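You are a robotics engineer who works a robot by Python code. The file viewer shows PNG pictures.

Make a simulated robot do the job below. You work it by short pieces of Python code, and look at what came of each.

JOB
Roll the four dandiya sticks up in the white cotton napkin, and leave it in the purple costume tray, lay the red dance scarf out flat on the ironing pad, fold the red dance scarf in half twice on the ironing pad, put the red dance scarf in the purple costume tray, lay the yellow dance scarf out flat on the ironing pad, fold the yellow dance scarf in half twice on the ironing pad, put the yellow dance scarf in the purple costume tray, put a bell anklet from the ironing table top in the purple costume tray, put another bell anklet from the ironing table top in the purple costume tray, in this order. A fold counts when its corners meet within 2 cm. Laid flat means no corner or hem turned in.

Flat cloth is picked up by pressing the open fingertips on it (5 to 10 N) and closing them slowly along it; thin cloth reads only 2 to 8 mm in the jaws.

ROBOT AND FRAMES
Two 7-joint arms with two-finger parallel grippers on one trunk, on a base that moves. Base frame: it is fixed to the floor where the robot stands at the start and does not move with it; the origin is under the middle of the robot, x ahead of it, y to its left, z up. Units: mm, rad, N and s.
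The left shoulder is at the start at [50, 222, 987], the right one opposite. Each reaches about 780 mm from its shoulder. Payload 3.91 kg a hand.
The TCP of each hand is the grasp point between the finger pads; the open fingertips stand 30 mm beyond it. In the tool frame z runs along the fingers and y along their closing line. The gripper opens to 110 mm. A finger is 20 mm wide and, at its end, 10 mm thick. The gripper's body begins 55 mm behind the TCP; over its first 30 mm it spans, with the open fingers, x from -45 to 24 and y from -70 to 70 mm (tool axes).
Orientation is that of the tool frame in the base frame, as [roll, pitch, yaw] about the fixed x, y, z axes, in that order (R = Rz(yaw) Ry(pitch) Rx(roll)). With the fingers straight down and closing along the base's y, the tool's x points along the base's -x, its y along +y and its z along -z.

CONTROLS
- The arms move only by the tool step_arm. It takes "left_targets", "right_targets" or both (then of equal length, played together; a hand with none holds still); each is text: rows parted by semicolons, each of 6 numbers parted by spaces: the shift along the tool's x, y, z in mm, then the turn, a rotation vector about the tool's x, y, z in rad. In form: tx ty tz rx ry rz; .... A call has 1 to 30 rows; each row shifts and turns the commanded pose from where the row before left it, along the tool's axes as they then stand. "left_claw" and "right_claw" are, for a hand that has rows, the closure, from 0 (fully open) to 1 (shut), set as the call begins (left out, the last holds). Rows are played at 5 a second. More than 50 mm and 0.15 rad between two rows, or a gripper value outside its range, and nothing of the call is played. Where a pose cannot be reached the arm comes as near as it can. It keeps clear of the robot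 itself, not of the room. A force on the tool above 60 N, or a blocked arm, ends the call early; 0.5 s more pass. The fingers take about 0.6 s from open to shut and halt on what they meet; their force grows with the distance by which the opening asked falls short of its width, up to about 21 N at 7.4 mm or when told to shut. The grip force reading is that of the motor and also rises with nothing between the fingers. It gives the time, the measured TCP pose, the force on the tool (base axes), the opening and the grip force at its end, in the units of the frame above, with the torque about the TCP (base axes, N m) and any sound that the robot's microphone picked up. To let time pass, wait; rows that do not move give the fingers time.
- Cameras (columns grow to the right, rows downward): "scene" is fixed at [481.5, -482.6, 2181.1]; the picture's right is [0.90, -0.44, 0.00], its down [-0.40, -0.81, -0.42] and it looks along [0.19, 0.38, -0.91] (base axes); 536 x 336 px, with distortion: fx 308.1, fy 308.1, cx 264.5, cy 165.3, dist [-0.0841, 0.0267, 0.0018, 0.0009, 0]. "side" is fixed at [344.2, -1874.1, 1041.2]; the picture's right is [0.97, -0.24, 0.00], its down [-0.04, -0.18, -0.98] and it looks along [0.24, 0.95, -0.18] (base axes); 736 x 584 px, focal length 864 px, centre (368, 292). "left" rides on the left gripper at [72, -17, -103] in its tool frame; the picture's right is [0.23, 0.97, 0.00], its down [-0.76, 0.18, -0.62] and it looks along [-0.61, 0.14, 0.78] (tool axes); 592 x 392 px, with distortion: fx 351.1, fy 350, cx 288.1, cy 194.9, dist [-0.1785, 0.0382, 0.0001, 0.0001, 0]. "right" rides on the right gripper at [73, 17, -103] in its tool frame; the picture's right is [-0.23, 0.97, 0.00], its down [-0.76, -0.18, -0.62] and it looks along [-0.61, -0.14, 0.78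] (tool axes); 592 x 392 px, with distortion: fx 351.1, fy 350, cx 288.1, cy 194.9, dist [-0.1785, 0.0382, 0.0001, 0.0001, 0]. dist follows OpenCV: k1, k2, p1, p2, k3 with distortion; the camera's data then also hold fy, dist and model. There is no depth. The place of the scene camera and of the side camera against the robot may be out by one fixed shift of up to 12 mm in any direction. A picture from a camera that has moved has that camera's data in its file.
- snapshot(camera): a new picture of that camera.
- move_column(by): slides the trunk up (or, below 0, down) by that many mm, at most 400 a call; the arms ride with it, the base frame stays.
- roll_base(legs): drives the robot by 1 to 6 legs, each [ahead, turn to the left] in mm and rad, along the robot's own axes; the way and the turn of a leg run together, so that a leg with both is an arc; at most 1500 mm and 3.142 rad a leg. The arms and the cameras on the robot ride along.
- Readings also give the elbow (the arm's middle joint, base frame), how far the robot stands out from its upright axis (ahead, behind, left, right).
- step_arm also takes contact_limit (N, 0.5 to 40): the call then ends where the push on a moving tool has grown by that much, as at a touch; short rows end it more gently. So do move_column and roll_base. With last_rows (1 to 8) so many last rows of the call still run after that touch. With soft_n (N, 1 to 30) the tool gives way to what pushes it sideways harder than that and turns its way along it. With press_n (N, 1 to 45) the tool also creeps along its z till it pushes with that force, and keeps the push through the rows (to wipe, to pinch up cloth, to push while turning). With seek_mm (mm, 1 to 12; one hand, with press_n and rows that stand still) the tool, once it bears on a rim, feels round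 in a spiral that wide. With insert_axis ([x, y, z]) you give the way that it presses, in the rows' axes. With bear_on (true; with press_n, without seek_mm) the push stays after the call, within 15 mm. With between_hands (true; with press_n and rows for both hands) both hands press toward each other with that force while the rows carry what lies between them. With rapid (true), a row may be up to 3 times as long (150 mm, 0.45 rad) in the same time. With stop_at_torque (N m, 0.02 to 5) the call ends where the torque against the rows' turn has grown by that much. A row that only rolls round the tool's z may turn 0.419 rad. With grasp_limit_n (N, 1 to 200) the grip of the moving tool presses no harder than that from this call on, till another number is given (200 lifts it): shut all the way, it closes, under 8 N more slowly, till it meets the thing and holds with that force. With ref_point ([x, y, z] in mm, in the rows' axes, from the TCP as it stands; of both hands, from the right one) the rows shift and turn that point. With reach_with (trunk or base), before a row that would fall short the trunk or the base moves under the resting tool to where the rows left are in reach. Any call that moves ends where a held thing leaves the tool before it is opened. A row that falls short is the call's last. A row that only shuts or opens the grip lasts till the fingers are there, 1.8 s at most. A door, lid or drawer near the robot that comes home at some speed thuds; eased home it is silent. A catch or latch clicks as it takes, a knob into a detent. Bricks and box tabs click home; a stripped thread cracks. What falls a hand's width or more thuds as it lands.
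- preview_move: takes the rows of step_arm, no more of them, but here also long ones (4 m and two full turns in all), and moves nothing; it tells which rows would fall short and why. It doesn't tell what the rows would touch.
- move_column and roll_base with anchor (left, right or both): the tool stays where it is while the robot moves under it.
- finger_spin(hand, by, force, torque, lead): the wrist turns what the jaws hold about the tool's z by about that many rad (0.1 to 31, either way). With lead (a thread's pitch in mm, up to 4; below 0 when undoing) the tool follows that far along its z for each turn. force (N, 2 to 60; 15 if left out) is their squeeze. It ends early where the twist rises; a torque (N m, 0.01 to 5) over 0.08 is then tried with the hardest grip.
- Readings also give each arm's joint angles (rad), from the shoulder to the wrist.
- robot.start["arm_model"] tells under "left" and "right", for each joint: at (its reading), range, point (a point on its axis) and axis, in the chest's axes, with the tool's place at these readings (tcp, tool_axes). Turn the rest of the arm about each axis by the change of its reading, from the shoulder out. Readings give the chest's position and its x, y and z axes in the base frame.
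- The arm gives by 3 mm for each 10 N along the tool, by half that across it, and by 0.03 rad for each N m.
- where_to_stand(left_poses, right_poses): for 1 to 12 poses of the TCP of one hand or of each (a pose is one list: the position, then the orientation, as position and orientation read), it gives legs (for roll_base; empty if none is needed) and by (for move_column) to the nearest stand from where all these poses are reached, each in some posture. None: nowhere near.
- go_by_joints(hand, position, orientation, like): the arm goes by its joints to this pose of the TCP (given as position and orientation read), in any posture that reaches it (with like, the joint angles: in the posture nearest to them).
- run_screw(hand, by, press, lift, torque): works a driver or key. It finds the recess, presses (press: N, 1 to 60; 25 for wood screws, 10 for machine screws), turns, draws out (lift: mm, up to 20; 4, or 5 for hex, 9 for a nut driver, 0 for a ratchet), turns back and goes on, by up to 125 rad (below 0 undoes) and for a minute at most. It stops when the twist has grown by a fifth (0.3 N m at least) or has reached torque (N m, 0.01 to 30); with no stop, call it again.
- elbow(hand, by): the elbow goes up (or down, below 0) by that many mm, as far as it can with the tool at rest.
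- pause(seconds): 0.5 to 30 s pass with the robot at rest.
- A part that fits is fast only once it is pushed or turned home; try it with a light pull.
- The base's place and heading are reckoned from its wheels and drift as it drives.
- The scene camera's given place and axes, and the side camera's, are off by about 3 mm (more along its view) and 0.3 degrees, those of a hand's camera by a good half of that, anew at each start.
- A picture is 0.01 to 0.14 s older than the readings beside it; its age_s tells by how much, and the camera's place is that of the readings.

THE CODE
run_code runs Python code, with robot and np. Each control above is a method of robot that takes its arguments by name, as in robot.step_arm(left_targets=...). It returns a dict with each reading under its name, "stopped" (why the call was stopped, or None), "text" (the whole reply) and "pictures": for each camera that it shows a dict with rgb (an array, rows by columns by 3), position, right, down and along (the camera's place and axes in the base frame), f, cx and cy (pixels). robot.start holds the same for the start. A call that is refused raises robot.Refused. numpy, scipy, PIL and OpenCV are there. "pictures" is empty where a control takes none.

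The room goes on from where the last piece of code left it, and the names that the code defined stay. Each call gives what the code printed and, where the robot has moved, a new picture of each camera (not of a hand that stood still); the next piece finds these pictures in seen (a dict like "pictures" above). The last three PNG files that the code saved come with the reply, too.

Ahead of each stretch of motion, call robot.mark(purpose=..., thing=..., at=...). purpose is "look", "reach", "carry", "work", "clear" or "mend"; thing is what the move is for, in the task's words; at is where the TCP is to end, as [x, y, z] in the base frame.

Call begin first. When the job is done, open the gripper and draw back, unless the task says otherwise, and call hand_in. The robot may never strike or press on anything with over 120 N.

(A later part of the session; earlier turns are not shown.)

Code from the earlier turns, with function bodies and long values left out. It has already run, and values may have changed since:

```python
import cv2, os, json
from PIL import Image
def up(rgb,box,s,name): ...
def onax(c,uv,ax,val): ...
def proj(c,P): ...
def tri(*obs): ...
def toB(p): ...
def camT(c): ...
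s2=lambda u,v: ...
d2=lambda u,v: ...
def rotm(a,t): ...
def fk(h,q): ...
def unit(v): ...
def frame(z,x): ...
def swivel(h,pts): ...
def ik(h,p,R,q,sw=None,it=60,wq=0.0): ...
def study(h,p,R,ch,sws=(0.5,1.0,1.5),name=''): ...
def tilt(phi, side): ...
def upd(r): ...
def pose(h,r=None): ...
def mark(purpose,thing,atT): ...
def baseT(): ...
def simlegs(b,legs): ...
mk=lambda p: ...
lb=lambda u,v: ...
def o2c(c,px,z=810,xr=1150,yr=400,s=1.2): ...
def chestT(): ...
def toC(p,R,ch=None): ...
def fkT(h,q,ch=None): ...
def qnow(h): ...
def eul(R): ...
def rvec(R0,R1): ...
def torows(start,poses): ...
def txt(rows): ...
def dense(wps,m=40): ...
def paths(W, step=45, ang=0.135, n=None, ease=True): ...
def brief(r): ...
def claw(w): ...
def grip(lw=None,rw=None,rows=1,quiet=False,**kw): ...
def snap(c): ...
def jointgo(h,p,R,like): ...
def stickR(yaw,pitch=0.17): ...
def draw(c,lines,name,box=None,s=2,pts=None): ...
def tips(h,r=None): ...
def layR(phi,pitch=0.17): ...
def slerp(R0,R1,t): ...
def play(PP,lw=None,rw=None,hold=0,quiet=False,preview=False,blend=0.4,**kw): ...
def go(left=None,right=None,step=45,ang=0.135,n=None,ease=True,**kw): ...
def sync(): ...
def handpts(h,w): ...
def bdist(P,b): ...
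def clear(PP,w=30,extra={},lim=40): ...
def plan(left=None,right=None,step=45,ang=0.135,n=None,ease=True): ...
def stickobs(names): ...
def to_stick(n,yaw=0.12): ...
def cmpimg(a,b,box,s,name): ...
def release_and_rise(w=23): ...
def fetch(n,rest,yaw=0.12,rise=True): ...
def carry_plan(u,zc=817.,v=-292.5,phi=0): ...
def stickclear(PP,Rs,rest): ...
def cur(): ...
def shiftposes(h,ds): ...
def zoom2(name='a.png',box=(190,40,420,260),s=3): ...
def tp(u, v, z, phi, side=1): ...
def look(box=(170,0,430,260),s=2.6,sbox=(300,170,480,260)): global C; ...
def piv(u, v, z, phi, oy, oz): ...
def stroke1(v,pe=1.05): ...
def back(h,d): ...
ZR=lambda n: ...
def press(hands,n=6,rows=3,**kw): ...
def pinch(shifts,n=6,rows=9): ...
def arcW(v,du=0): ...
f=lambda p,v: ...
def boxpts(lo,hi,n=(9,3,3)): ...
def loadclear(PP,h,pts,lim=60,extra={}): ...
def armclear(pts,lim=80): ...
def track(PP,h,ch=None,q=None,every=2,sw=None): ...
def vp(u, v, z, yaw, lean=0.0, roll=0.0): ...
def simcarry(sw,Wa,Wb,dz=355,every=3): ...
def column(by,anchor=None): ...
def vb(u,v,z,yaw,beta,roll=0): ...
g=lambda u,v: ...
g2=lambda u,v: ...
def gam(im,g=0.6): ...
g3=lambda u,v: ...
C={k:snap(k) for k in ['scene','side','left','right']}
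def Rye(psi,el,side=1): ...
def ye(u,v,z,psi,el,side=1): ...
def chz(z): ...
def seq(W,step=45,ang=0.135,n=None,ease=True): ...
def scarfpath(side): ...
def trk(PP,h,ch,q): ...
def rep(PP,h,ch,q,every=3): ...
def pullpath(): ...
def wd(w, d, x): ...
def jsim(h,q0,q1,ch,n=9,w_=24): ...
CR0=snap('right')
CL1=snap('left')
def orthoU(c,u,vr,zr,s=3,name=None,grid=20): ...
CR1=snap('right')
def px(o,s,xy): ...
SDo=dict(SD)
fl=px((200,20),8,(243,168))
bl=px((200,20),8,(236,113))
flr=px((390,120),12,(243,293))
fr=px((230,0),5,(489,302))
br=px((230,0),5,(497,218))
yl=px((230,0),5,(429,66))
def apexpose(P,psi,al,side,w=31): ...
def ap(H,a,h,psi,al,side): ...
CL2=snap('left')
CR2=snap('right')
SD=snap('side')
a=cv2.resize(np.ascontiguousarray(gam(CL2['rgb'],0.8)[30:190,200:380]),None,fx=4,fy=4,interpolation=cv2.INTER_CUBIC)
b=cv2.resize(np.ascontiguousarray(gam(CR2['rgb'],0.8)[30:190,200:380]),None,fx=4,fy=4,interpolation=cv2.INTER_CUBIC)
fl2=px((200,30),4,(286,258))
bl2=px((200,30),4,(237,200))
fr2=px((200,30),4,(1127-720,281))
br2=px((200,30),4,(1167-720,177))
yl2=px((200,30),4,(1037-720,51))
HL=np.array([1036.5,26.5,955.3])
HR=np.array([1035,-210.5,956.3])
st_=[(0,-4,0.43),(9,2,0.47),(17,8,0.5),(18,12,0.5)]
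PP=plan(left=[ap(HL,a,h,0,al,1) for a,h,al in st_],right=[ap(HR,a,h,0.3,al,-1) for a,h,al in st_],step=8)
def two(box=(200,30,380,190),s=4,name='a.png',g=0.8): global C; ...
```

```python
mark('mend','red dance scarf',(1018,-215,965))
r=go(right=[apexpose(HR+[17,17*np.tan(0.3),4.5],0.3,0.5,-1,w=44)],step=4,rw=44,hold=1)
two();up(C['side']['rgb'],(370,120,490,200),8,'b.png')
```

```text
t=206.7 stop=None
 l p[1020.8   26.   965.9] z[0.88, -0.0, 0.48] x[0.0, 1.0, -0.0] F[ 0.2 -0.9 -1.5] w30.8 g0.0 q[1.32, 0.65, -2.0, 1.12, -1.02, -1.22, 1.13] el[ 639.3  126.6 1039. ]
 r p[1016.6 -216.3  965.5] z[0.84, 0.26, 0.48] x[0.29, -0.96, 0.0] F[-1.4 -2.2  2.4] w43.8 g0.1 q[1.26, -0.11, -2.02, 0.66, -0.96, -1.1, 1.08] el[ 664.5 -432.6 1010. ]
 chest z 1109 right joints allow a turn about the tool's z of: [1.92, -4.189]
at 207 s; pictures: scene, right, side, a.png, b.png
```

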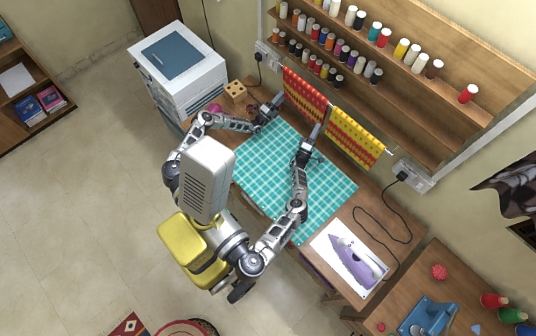

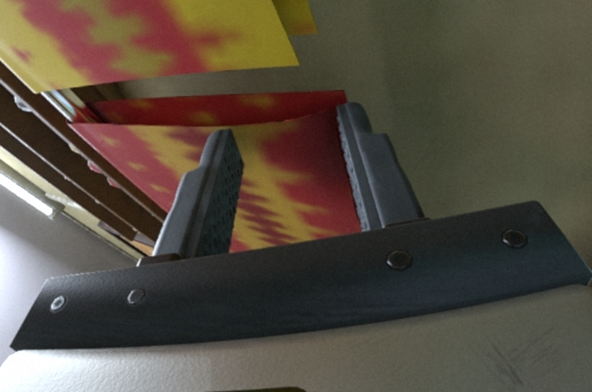

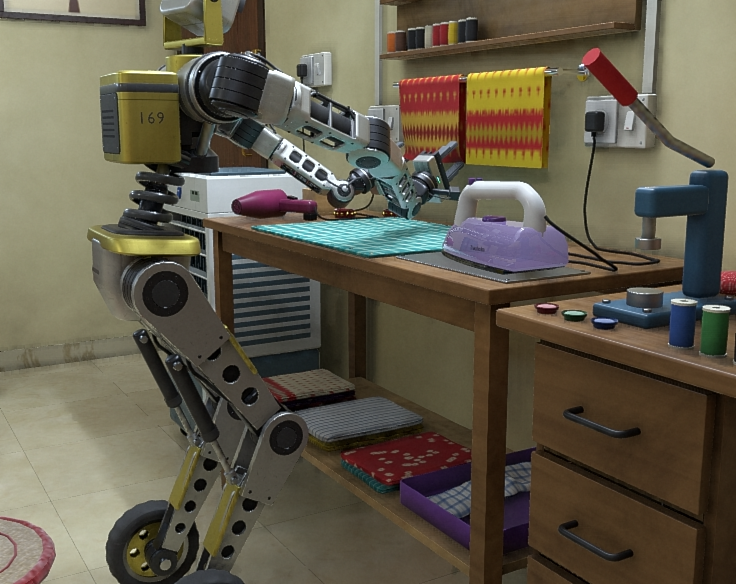

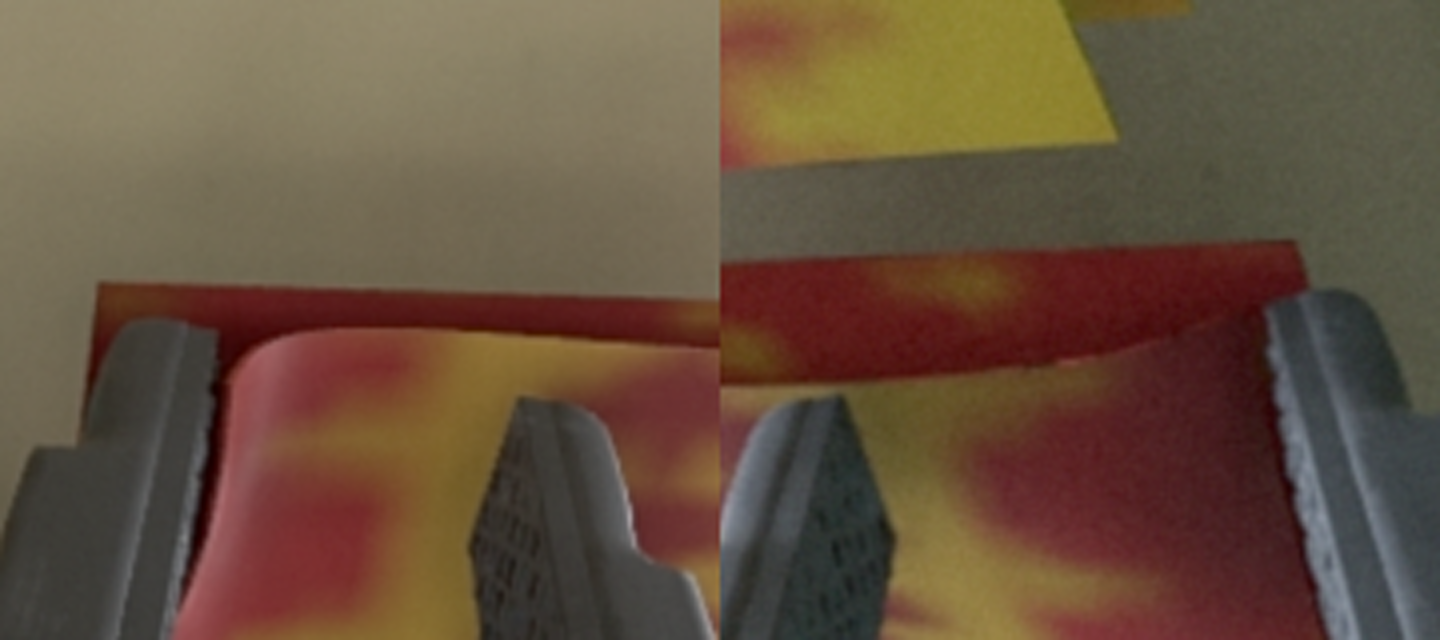

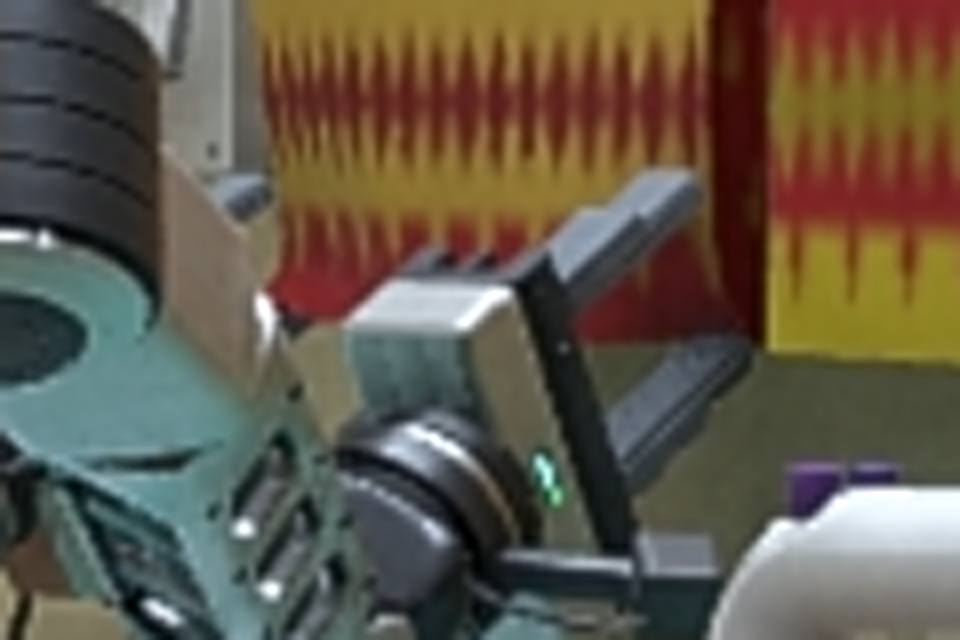

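```python
def apR(a,h,w,al=0.5): return apexpose(HR+[a,a*np.tan(0.3),h],0.3,al,-1,w=w)
PP=plan(right=[apR(12.5,-4,44,0.46)],step=5);clear(PP,44)
r=play(PP,hold=1)
two();up(C['side']['rgb'],(370,120,490,200),8,'b.png')
```

```text
right 3 rows, near: {'table': (8, 0)}
t=207.7 stop=None
 l p[1020.9   26.1  966.8] z[0.88, -0.0, 0.48] x[0.0, 1.0, -0.0] F[ 0.4 -1.4 -1.5] w30.8 g0.0 q[1.32, 0.65, -2.0, 1.13, -1.02, -1.22, 1.13] el[ 639.3  126.6 1040. ]
 r p[1011.7 -217.2  958.2] z[0.86, 0.26, 0.44] x[0.29, -0.96, -0.0] F[-1.2 -3.   2.7] w43.8 g0.0 q[1.26, -0.08, -2.01, 0.75, -0.93, -1.1, 1.03] el[ 666.5 -443.6 1012. ]
 chest z 1109 right joints allow a turn about the tool's z of: [1.92, -4.189]
at 208 s; pictures: scene, right, side, a.png, b.png
```

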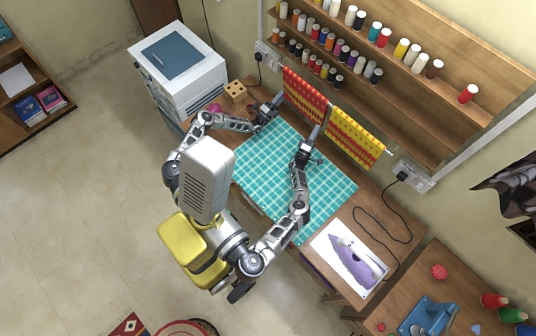

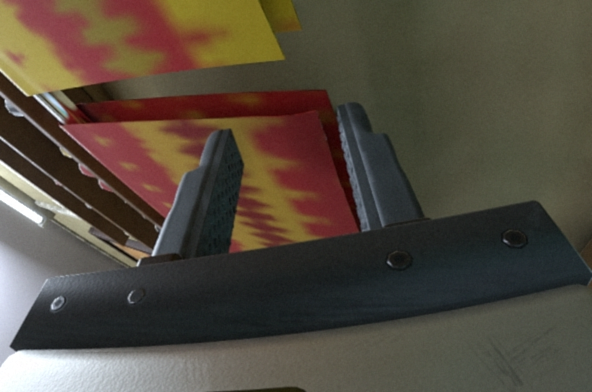

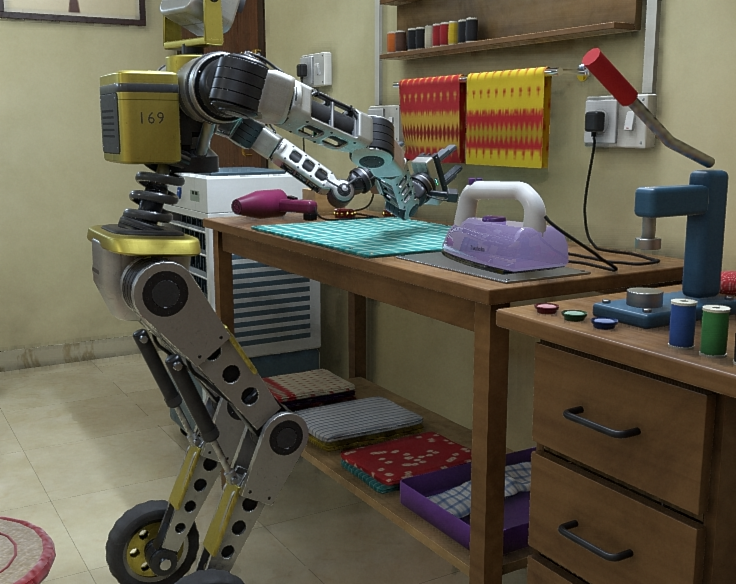

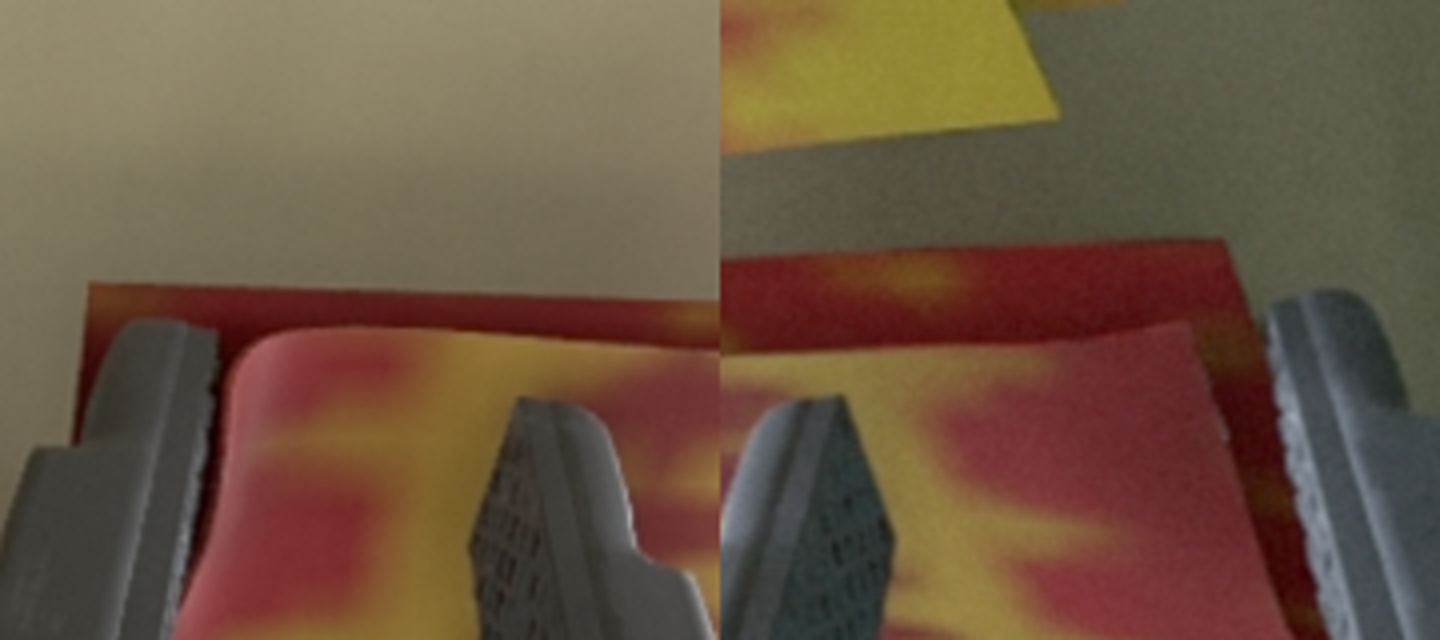

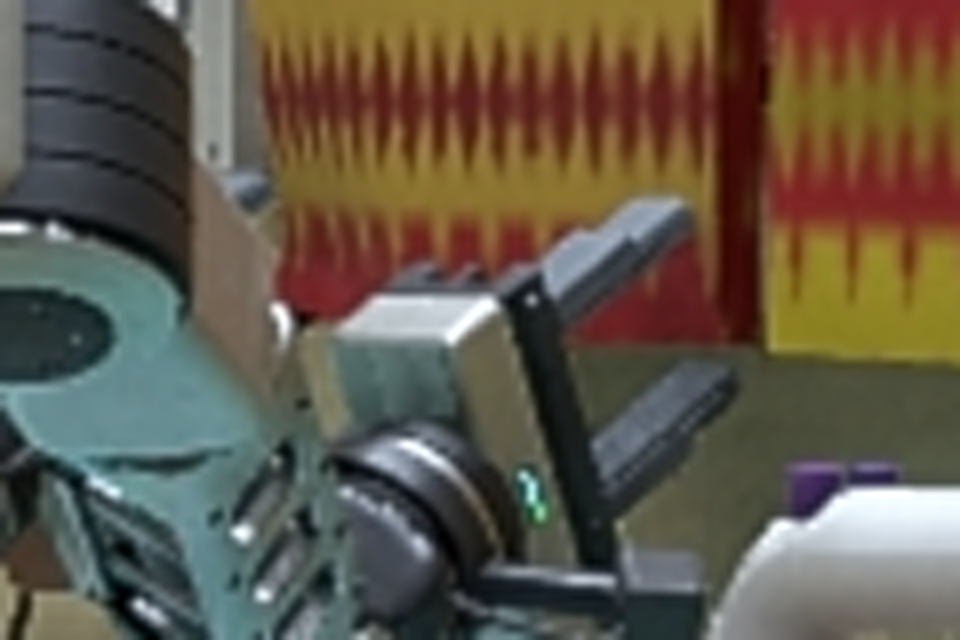

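```python
c=C['right'];f3=px((200,30),4,(1188-720,322));b3=px((200,30),4,(1224-720,240));y3=px((200,30),4,(1059-720,118))
print('front',onax(c,f3,1,-221.3),'back',onax(c,b3,1,-220.4),'yellow',onax(c,y3,1,-250.3))
print(np.array(tips('right')).round(1))
for xy in((1225,440),(1250,540),(1280,625)):
    p_=px((200,30),4,(xy[0]-720,xy[1]));print('hem',[onax(c,p_,2,z).round(1) for z in(955.5,956.5,957.5)])
for xy in((1100,341),(1000,345),(850,352),(725,357)):
    print('edge',onax(c,px((200,30),4,(xy[0]-720,xy[1])),1,-221.3))
c=C['left']
for xy in((228,385),(250,345),(300,329),(400,329),(600,342),(715,350)):
    print('L edge',onax(c,px((200,30),4,xy),1,37.0))
print(np.array(tips('left')).round(1))
up(gam(C['right']['rgb'],0.7),(270,70,390,240),6,'a.png')
```

```text
front [1041.9 -221.3  956. ] back [1054.8 -220.4  956.5] yellow [1036.5 -250.3  956.6]
[[1025.2 -202.7  991.1]
 [1043.7 -196.9  951.8]
 [1031.1 -221.8  991.1]
 [1049.6 -216.   951.8]]
hem [array([1039.3, -206.6,  955.5]), array([1040.9, -204.8,  956.5]), array([1042.4, -203. ,  957.5])]
hem [array([1036.5, -193. ,  955.5]), array([1038. , -191. ,  956.5]), array([1039.4, -188.9,  957.5])]
hem [array([1035.5, -177.6,  955.5]), array([1037. , -175.3,  956.5]), array([1038.4, -172.9,  957.5])]
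edge [1039.2 -221.3  964.7]
edge [1038.6 -221.3  976.3]
edge [1037.6 -221.3  995.4]
edge [1036.9 -221.3 1013.6]
L edge [1041.3   37.   960.2]
L edge [1048.7   37.   965.9]
L edge [1051.7   37.   973.1]
L edge [1051.2   37.   985. ]
L edge [1047.4   37.  1010.2]
L edge [1045.2   37.  1026.8]
[[1054.5   16.   967.7]
 [1039.7   16.1  994.7]
 [1054.6   36.   967.7]
 [1039.8   36.1  994.7]]
at 208 s; pictures: a.png
```

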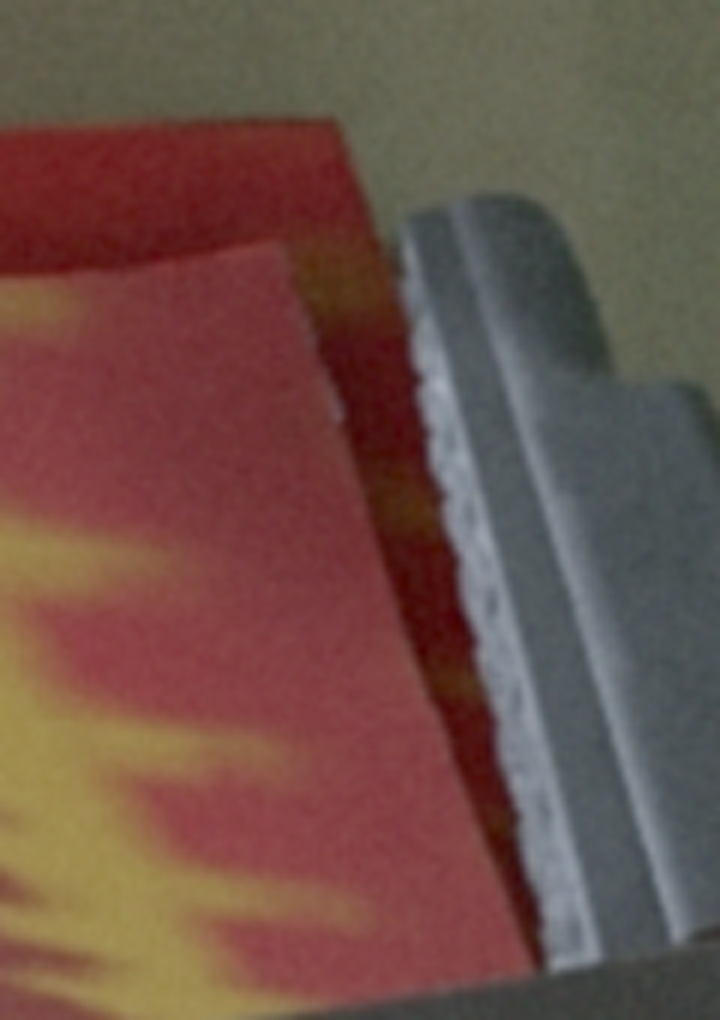

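```python
aR=lambda u,v,z,al=0.5,w=44,psi=0.25: apexpose((u,v,z),psi,al,-1,w=w)
PP=plan(right=[aR(1050,-212,952.5,0.47),aR(1050.5,-212,959.5),aR(1044,-212,961),aR(1038,-212,964)],step=5);clear(PP,44);rep(PP,'right',chestT(),qnow('right'),3)
r=play(PP)
two();up(C['side']['rgb'],(370,120,490,200),8,'b.png')
```

```text
right 6 rows, near: {'table': (6, 1)}
r 0 [1040. -213.  972.] [1.25, -0.09, -2.0, 0.72, -0.92, -1.11, 1.01] e0 el [ 665. -439. 1009.] wr [ 850. -264.  873.] {'table': 10}
r 3 [1034. -215.  980.] [1.26, -0.08, -1.99, 0.75, -0.92, -1.15, 0.99] e0 el [ 666. -442. 1011.] wr [ 847. -262.  875.] {'table': 12}
r 5 [1028. -215.  983.] [1.27, -0.06, -1.99, 0.82, -0.91, -1.17, 0.95] e0 el [ 668. -450. 1014.] wr [ 841. -262.  878.] {'table': 15}
t=209.3 stop=None
 l p[1020.9   26.2  966.7] z[0.88, -0.0, 0.48] x[0.0, 1.0, -0.0] F[ 0.6 -1.5 -1.5] w30.8 g0.0 q[1.32, 0.65, -2.0, 1.13, -1.02, -1.22, 1.13] el[ 639.3  126.6 1040. ]
 r p[1002.2 -221.5  968.3] z[0.85, 0.22, 0.48] x[0.25, -0.97, 0.0] F[-2.2 -2.4  2.6] w43.8 g0.1 q[1.28, -0.06, -2.02, 0.81, -0.89, -1.19, 0.97] el[ 668.5 -447.3 1016. ]
 chest z 1109 right joints allow a turn about the tool's z of: [2.094, -4.189]
at 209 s; pictures: scene, right, side, a.png, b.png
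```

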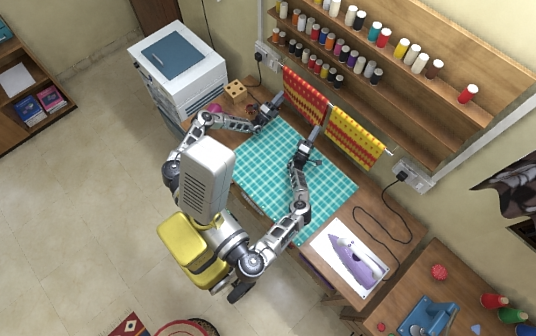

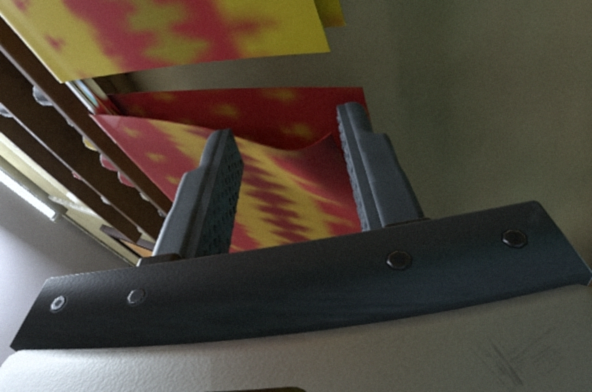

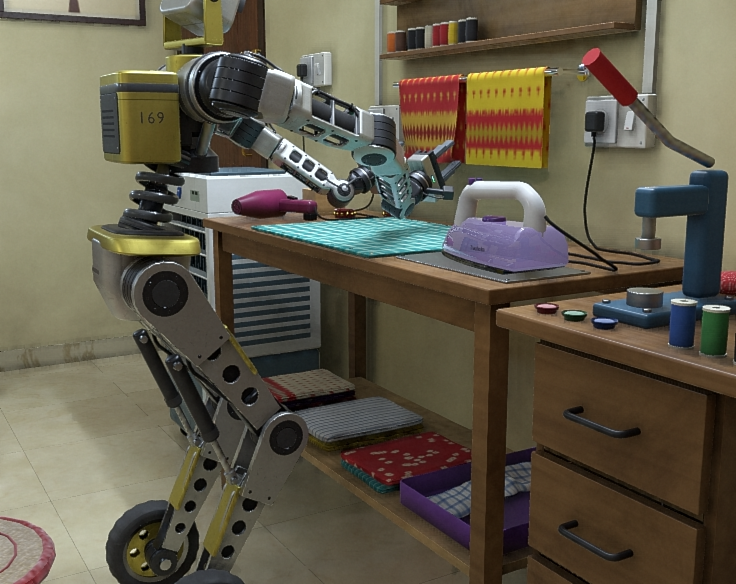

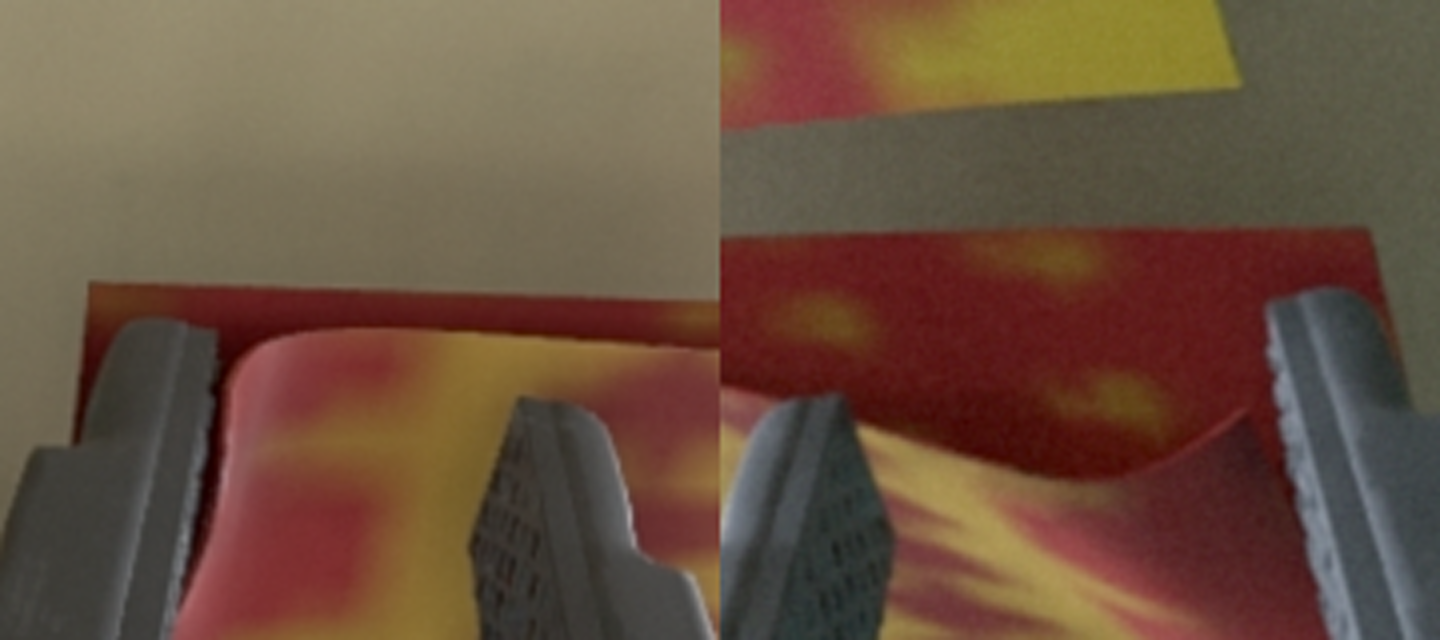

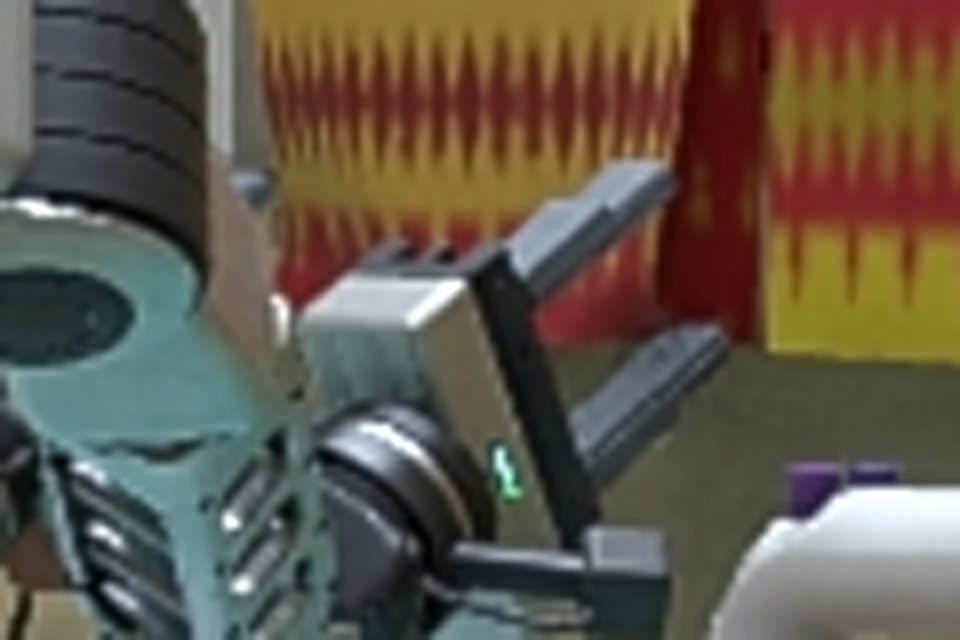

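```python
mark('reach','red dance scarf',(1010,-219,958))
r=go(right=[aR(1038,-212,960.5,0.48,w=38)],n=1,quiet=True,rw=38)
r=go(right=[aR(1038,-212,961,0.48,w=24)],n=2,rw=24)
two();up(C['side']['rgb'],(370,120,490,200),8,'b.png')
```

```text
t=210.8 stop=None
 l p[1020.9   26.3  966.6] z[0.88, -0.0, 0.48] x[0.0, 1.0, -0.0] F[ 0.7 -1.6 -1.6] w30.8 g0.1 q[1.32, 0.65, -2.0, 1.13, -1.02, -1.22, 1.13] el[ 639.3  126.6 1040. ]
 r p[1007.2 -219.4  957.9] z[0.86, 0.22, 0.46] x[0.25, -0.97, 0.0] F[-3.6 -1.4  4.1] w23.8 g0.1 q[1.26, -0.09, -2.02, 0.76, -0.89, -1.15, 0.99] el[ 666.1 -441.4 1011. ]
 chest z 1109 right joints allow a turn about the tool's z of: [2.094, -4.189]
at 211 s; pictures: scene, right, side, a.png, b.png
```

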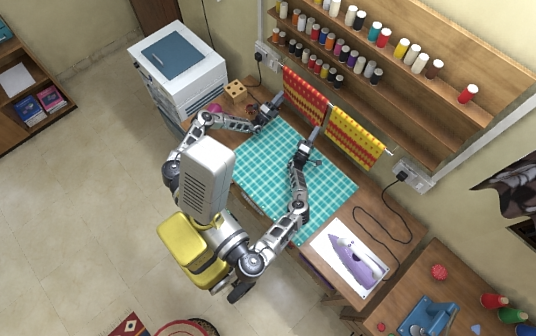

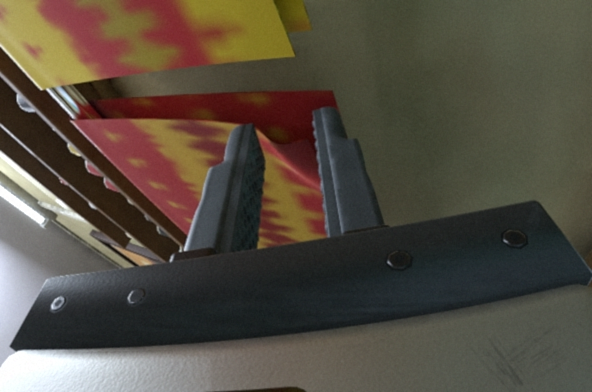

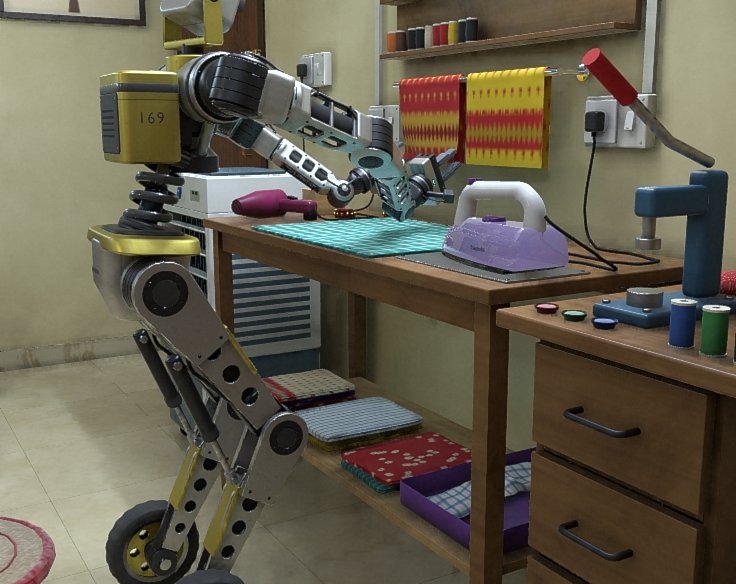

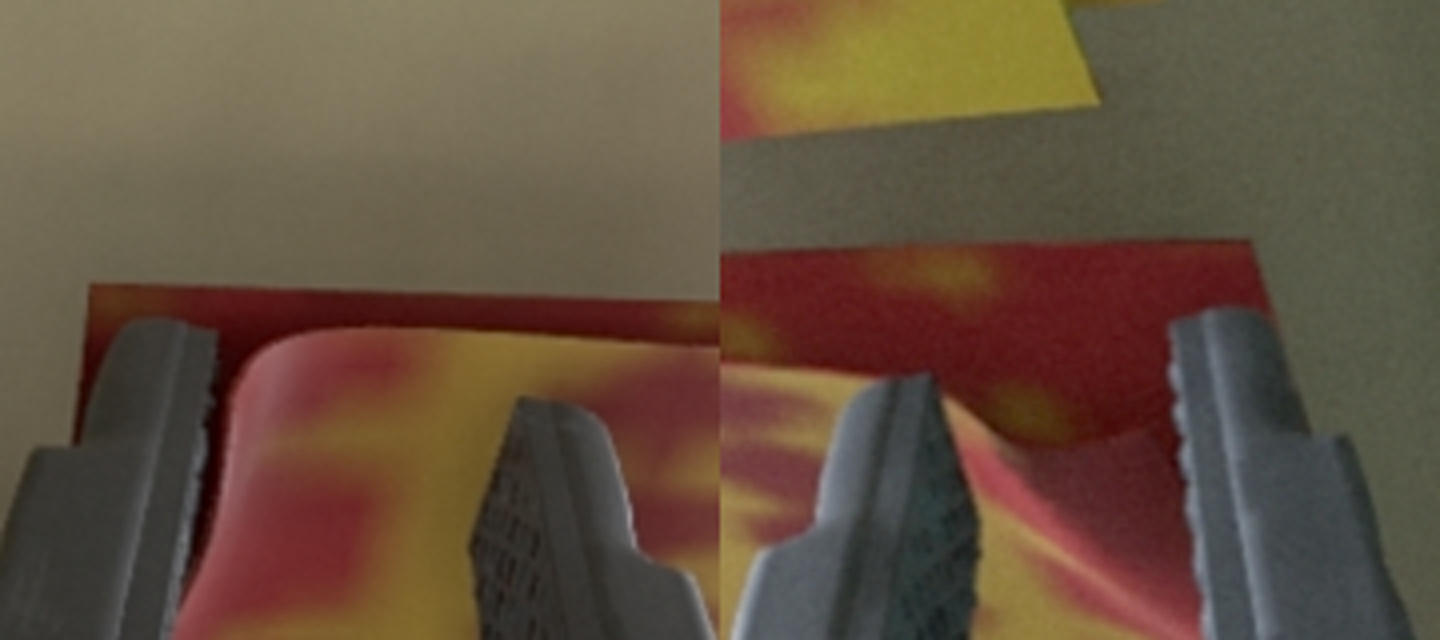

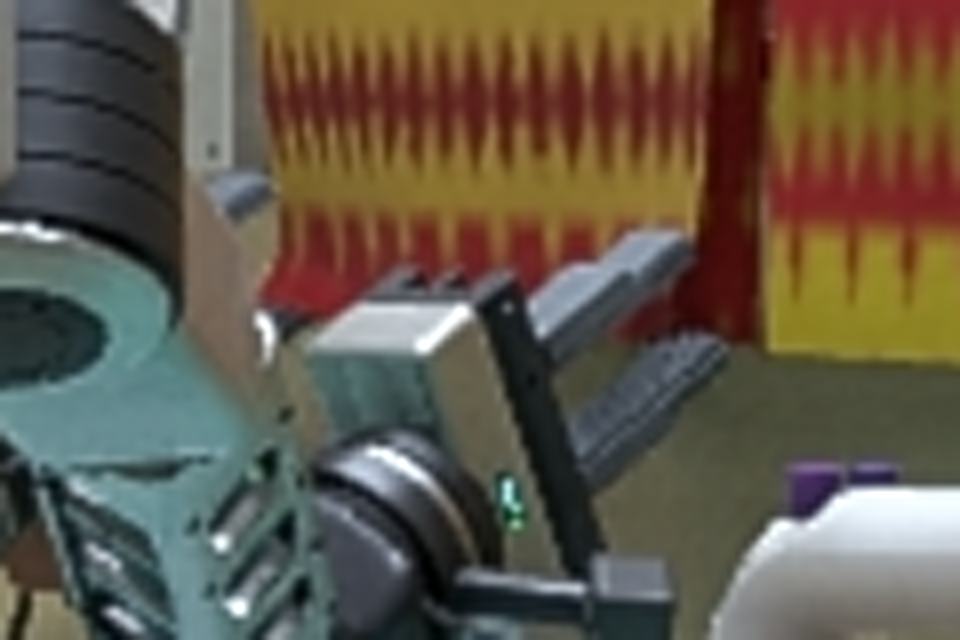

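```python
r=go(right=[aR(1040,-212,956.5,0.47,w=24)],n=1,hold=1)
two();up(C['side']['rgb'],(370,120,490,200),8,'b.png')
```

```text
t=212.2 stop=None
 l p[1020.9   26.1  966.7] z[0.88, -0.0, 0.48] x[0.0, 1.0, -0.0] F[ 0.5 -1.6 -1.5] w30.8 g0.0 q[1.32, 0.65, -2.0, 1.13, -1.02, -1.22, 1.13] el[ 639.3  126.6 1040. ]
 r p[1008.3 -220.4  952.9] z[0.86, 0.22, 0.46] x[0.25, -0.97, 0.0] F[-1.5 -1.6  3.7] w23.8 g0.2 q[1.25, -0.1, -2.03, 0.73, -0.9, -1.15, 1.0] el[ 664.  -437.6 1007. ]
 chest z 1109 right joints allow a turn about the tool's z of: [2.094, -4.189]
at 212 s; pictures: scene, right, side, a.png, b.png
```

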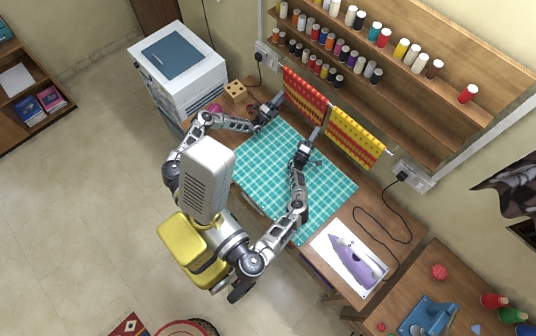

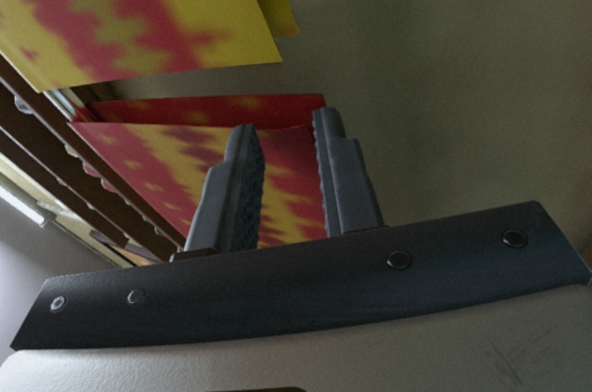

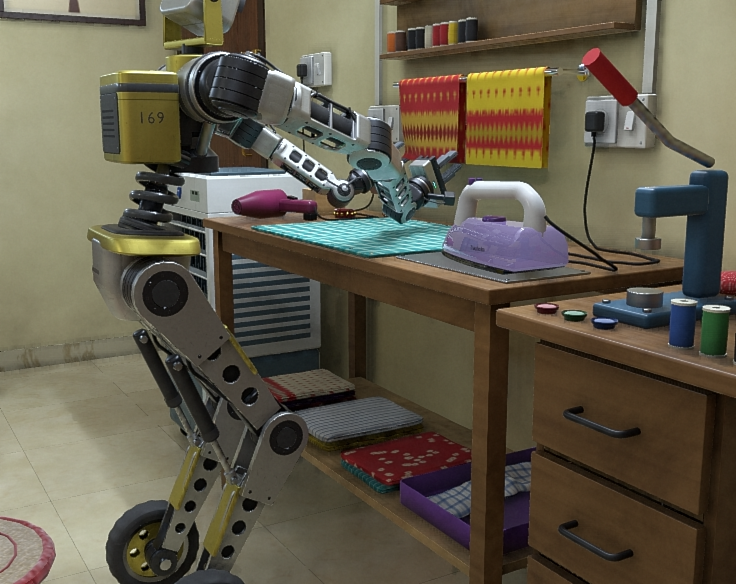

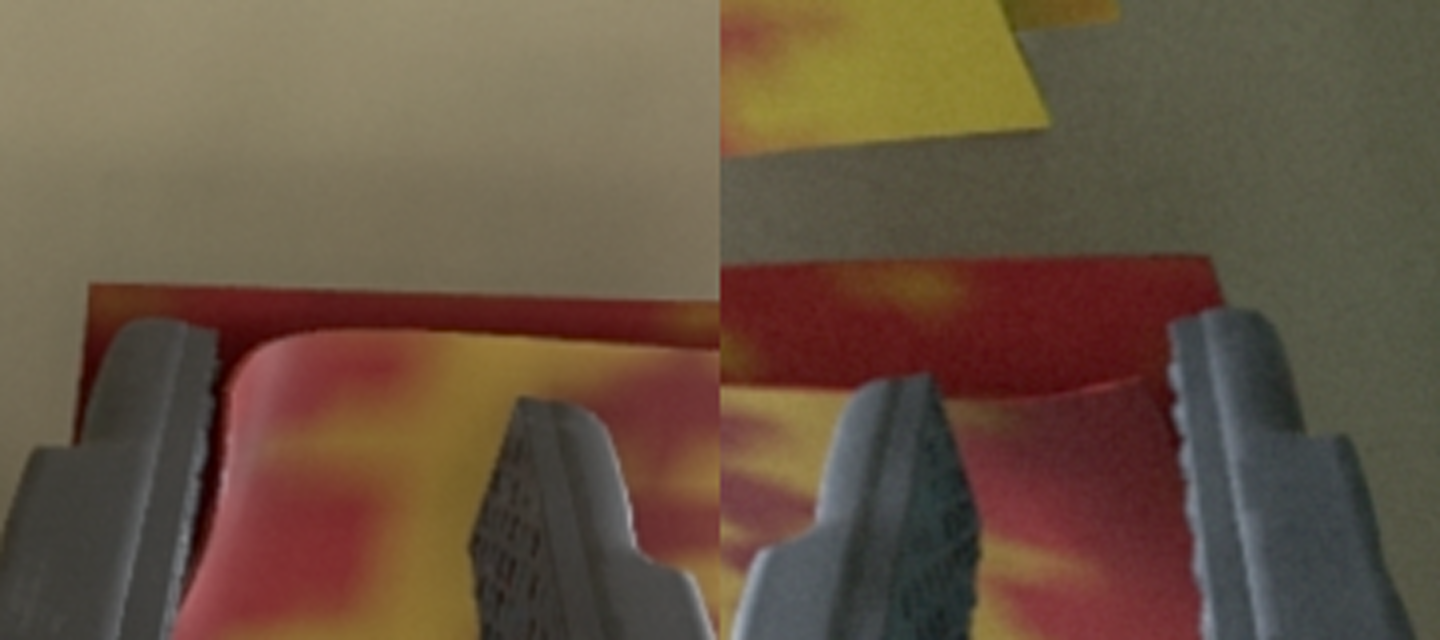

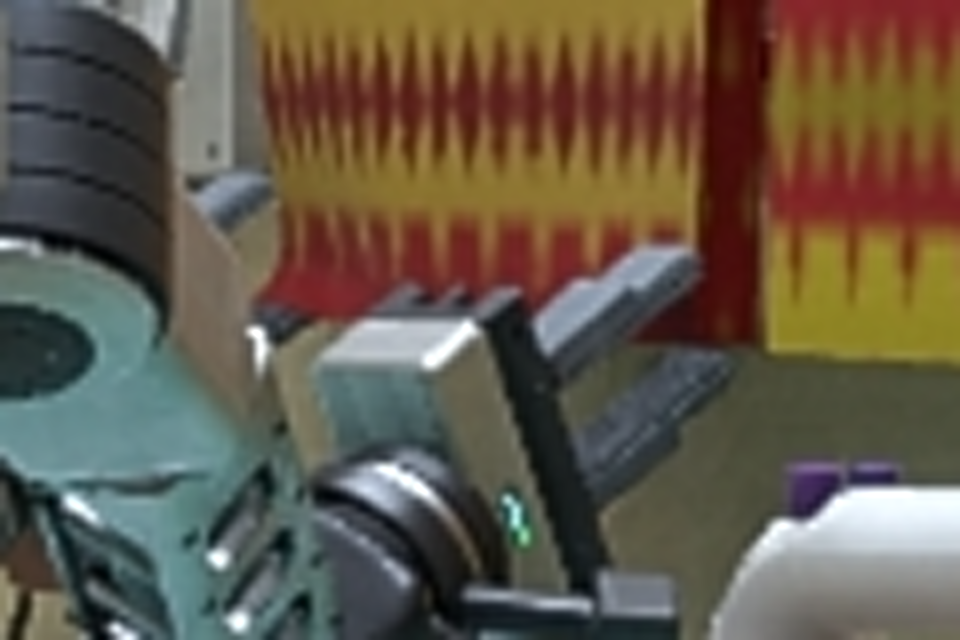

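```python
r=go(right=[aR(1038,-212,961.5,0.49,w=24)],n=2,quiet=True)
r=go(right=[aR(1038,-212,961.5,0.49,w=13)],n=1,rw=13,hold=1)
two();up(C['side']['rgb'],(370,120,490,200),8,'b.png')
```

```text
t=213.9 stop=None
 l p[1020.9   26.3  966.7] z[0.88, -0.0, 0.48] x[0.0, 1.0, -0.0] F[ 0.4 -1.5 -1.5] w30.8 g0.1 q[1.32, 0.65, -2.0, 1.13, -1.02, -1.22, 1.13] el[ 639.3  126.6 1040. ]
 r p[1009.3 -217.9  953.8] z[0.85, 0.22, 0.47] x[0.25, -0.97, 0.0] F[-2.6 -2.   4.1] w11.6 g0.4 q[1.24, -0.12, -2.03, 0.69, -0.91, -1.15, 1.02] el[ 662.6 -432.  1005. ]
 chest z 1109 right joints allow a turn about the tool's z of: [1.92, -4.189]
at 214 s; pictures: scene, right, side, a.png, b.png
```

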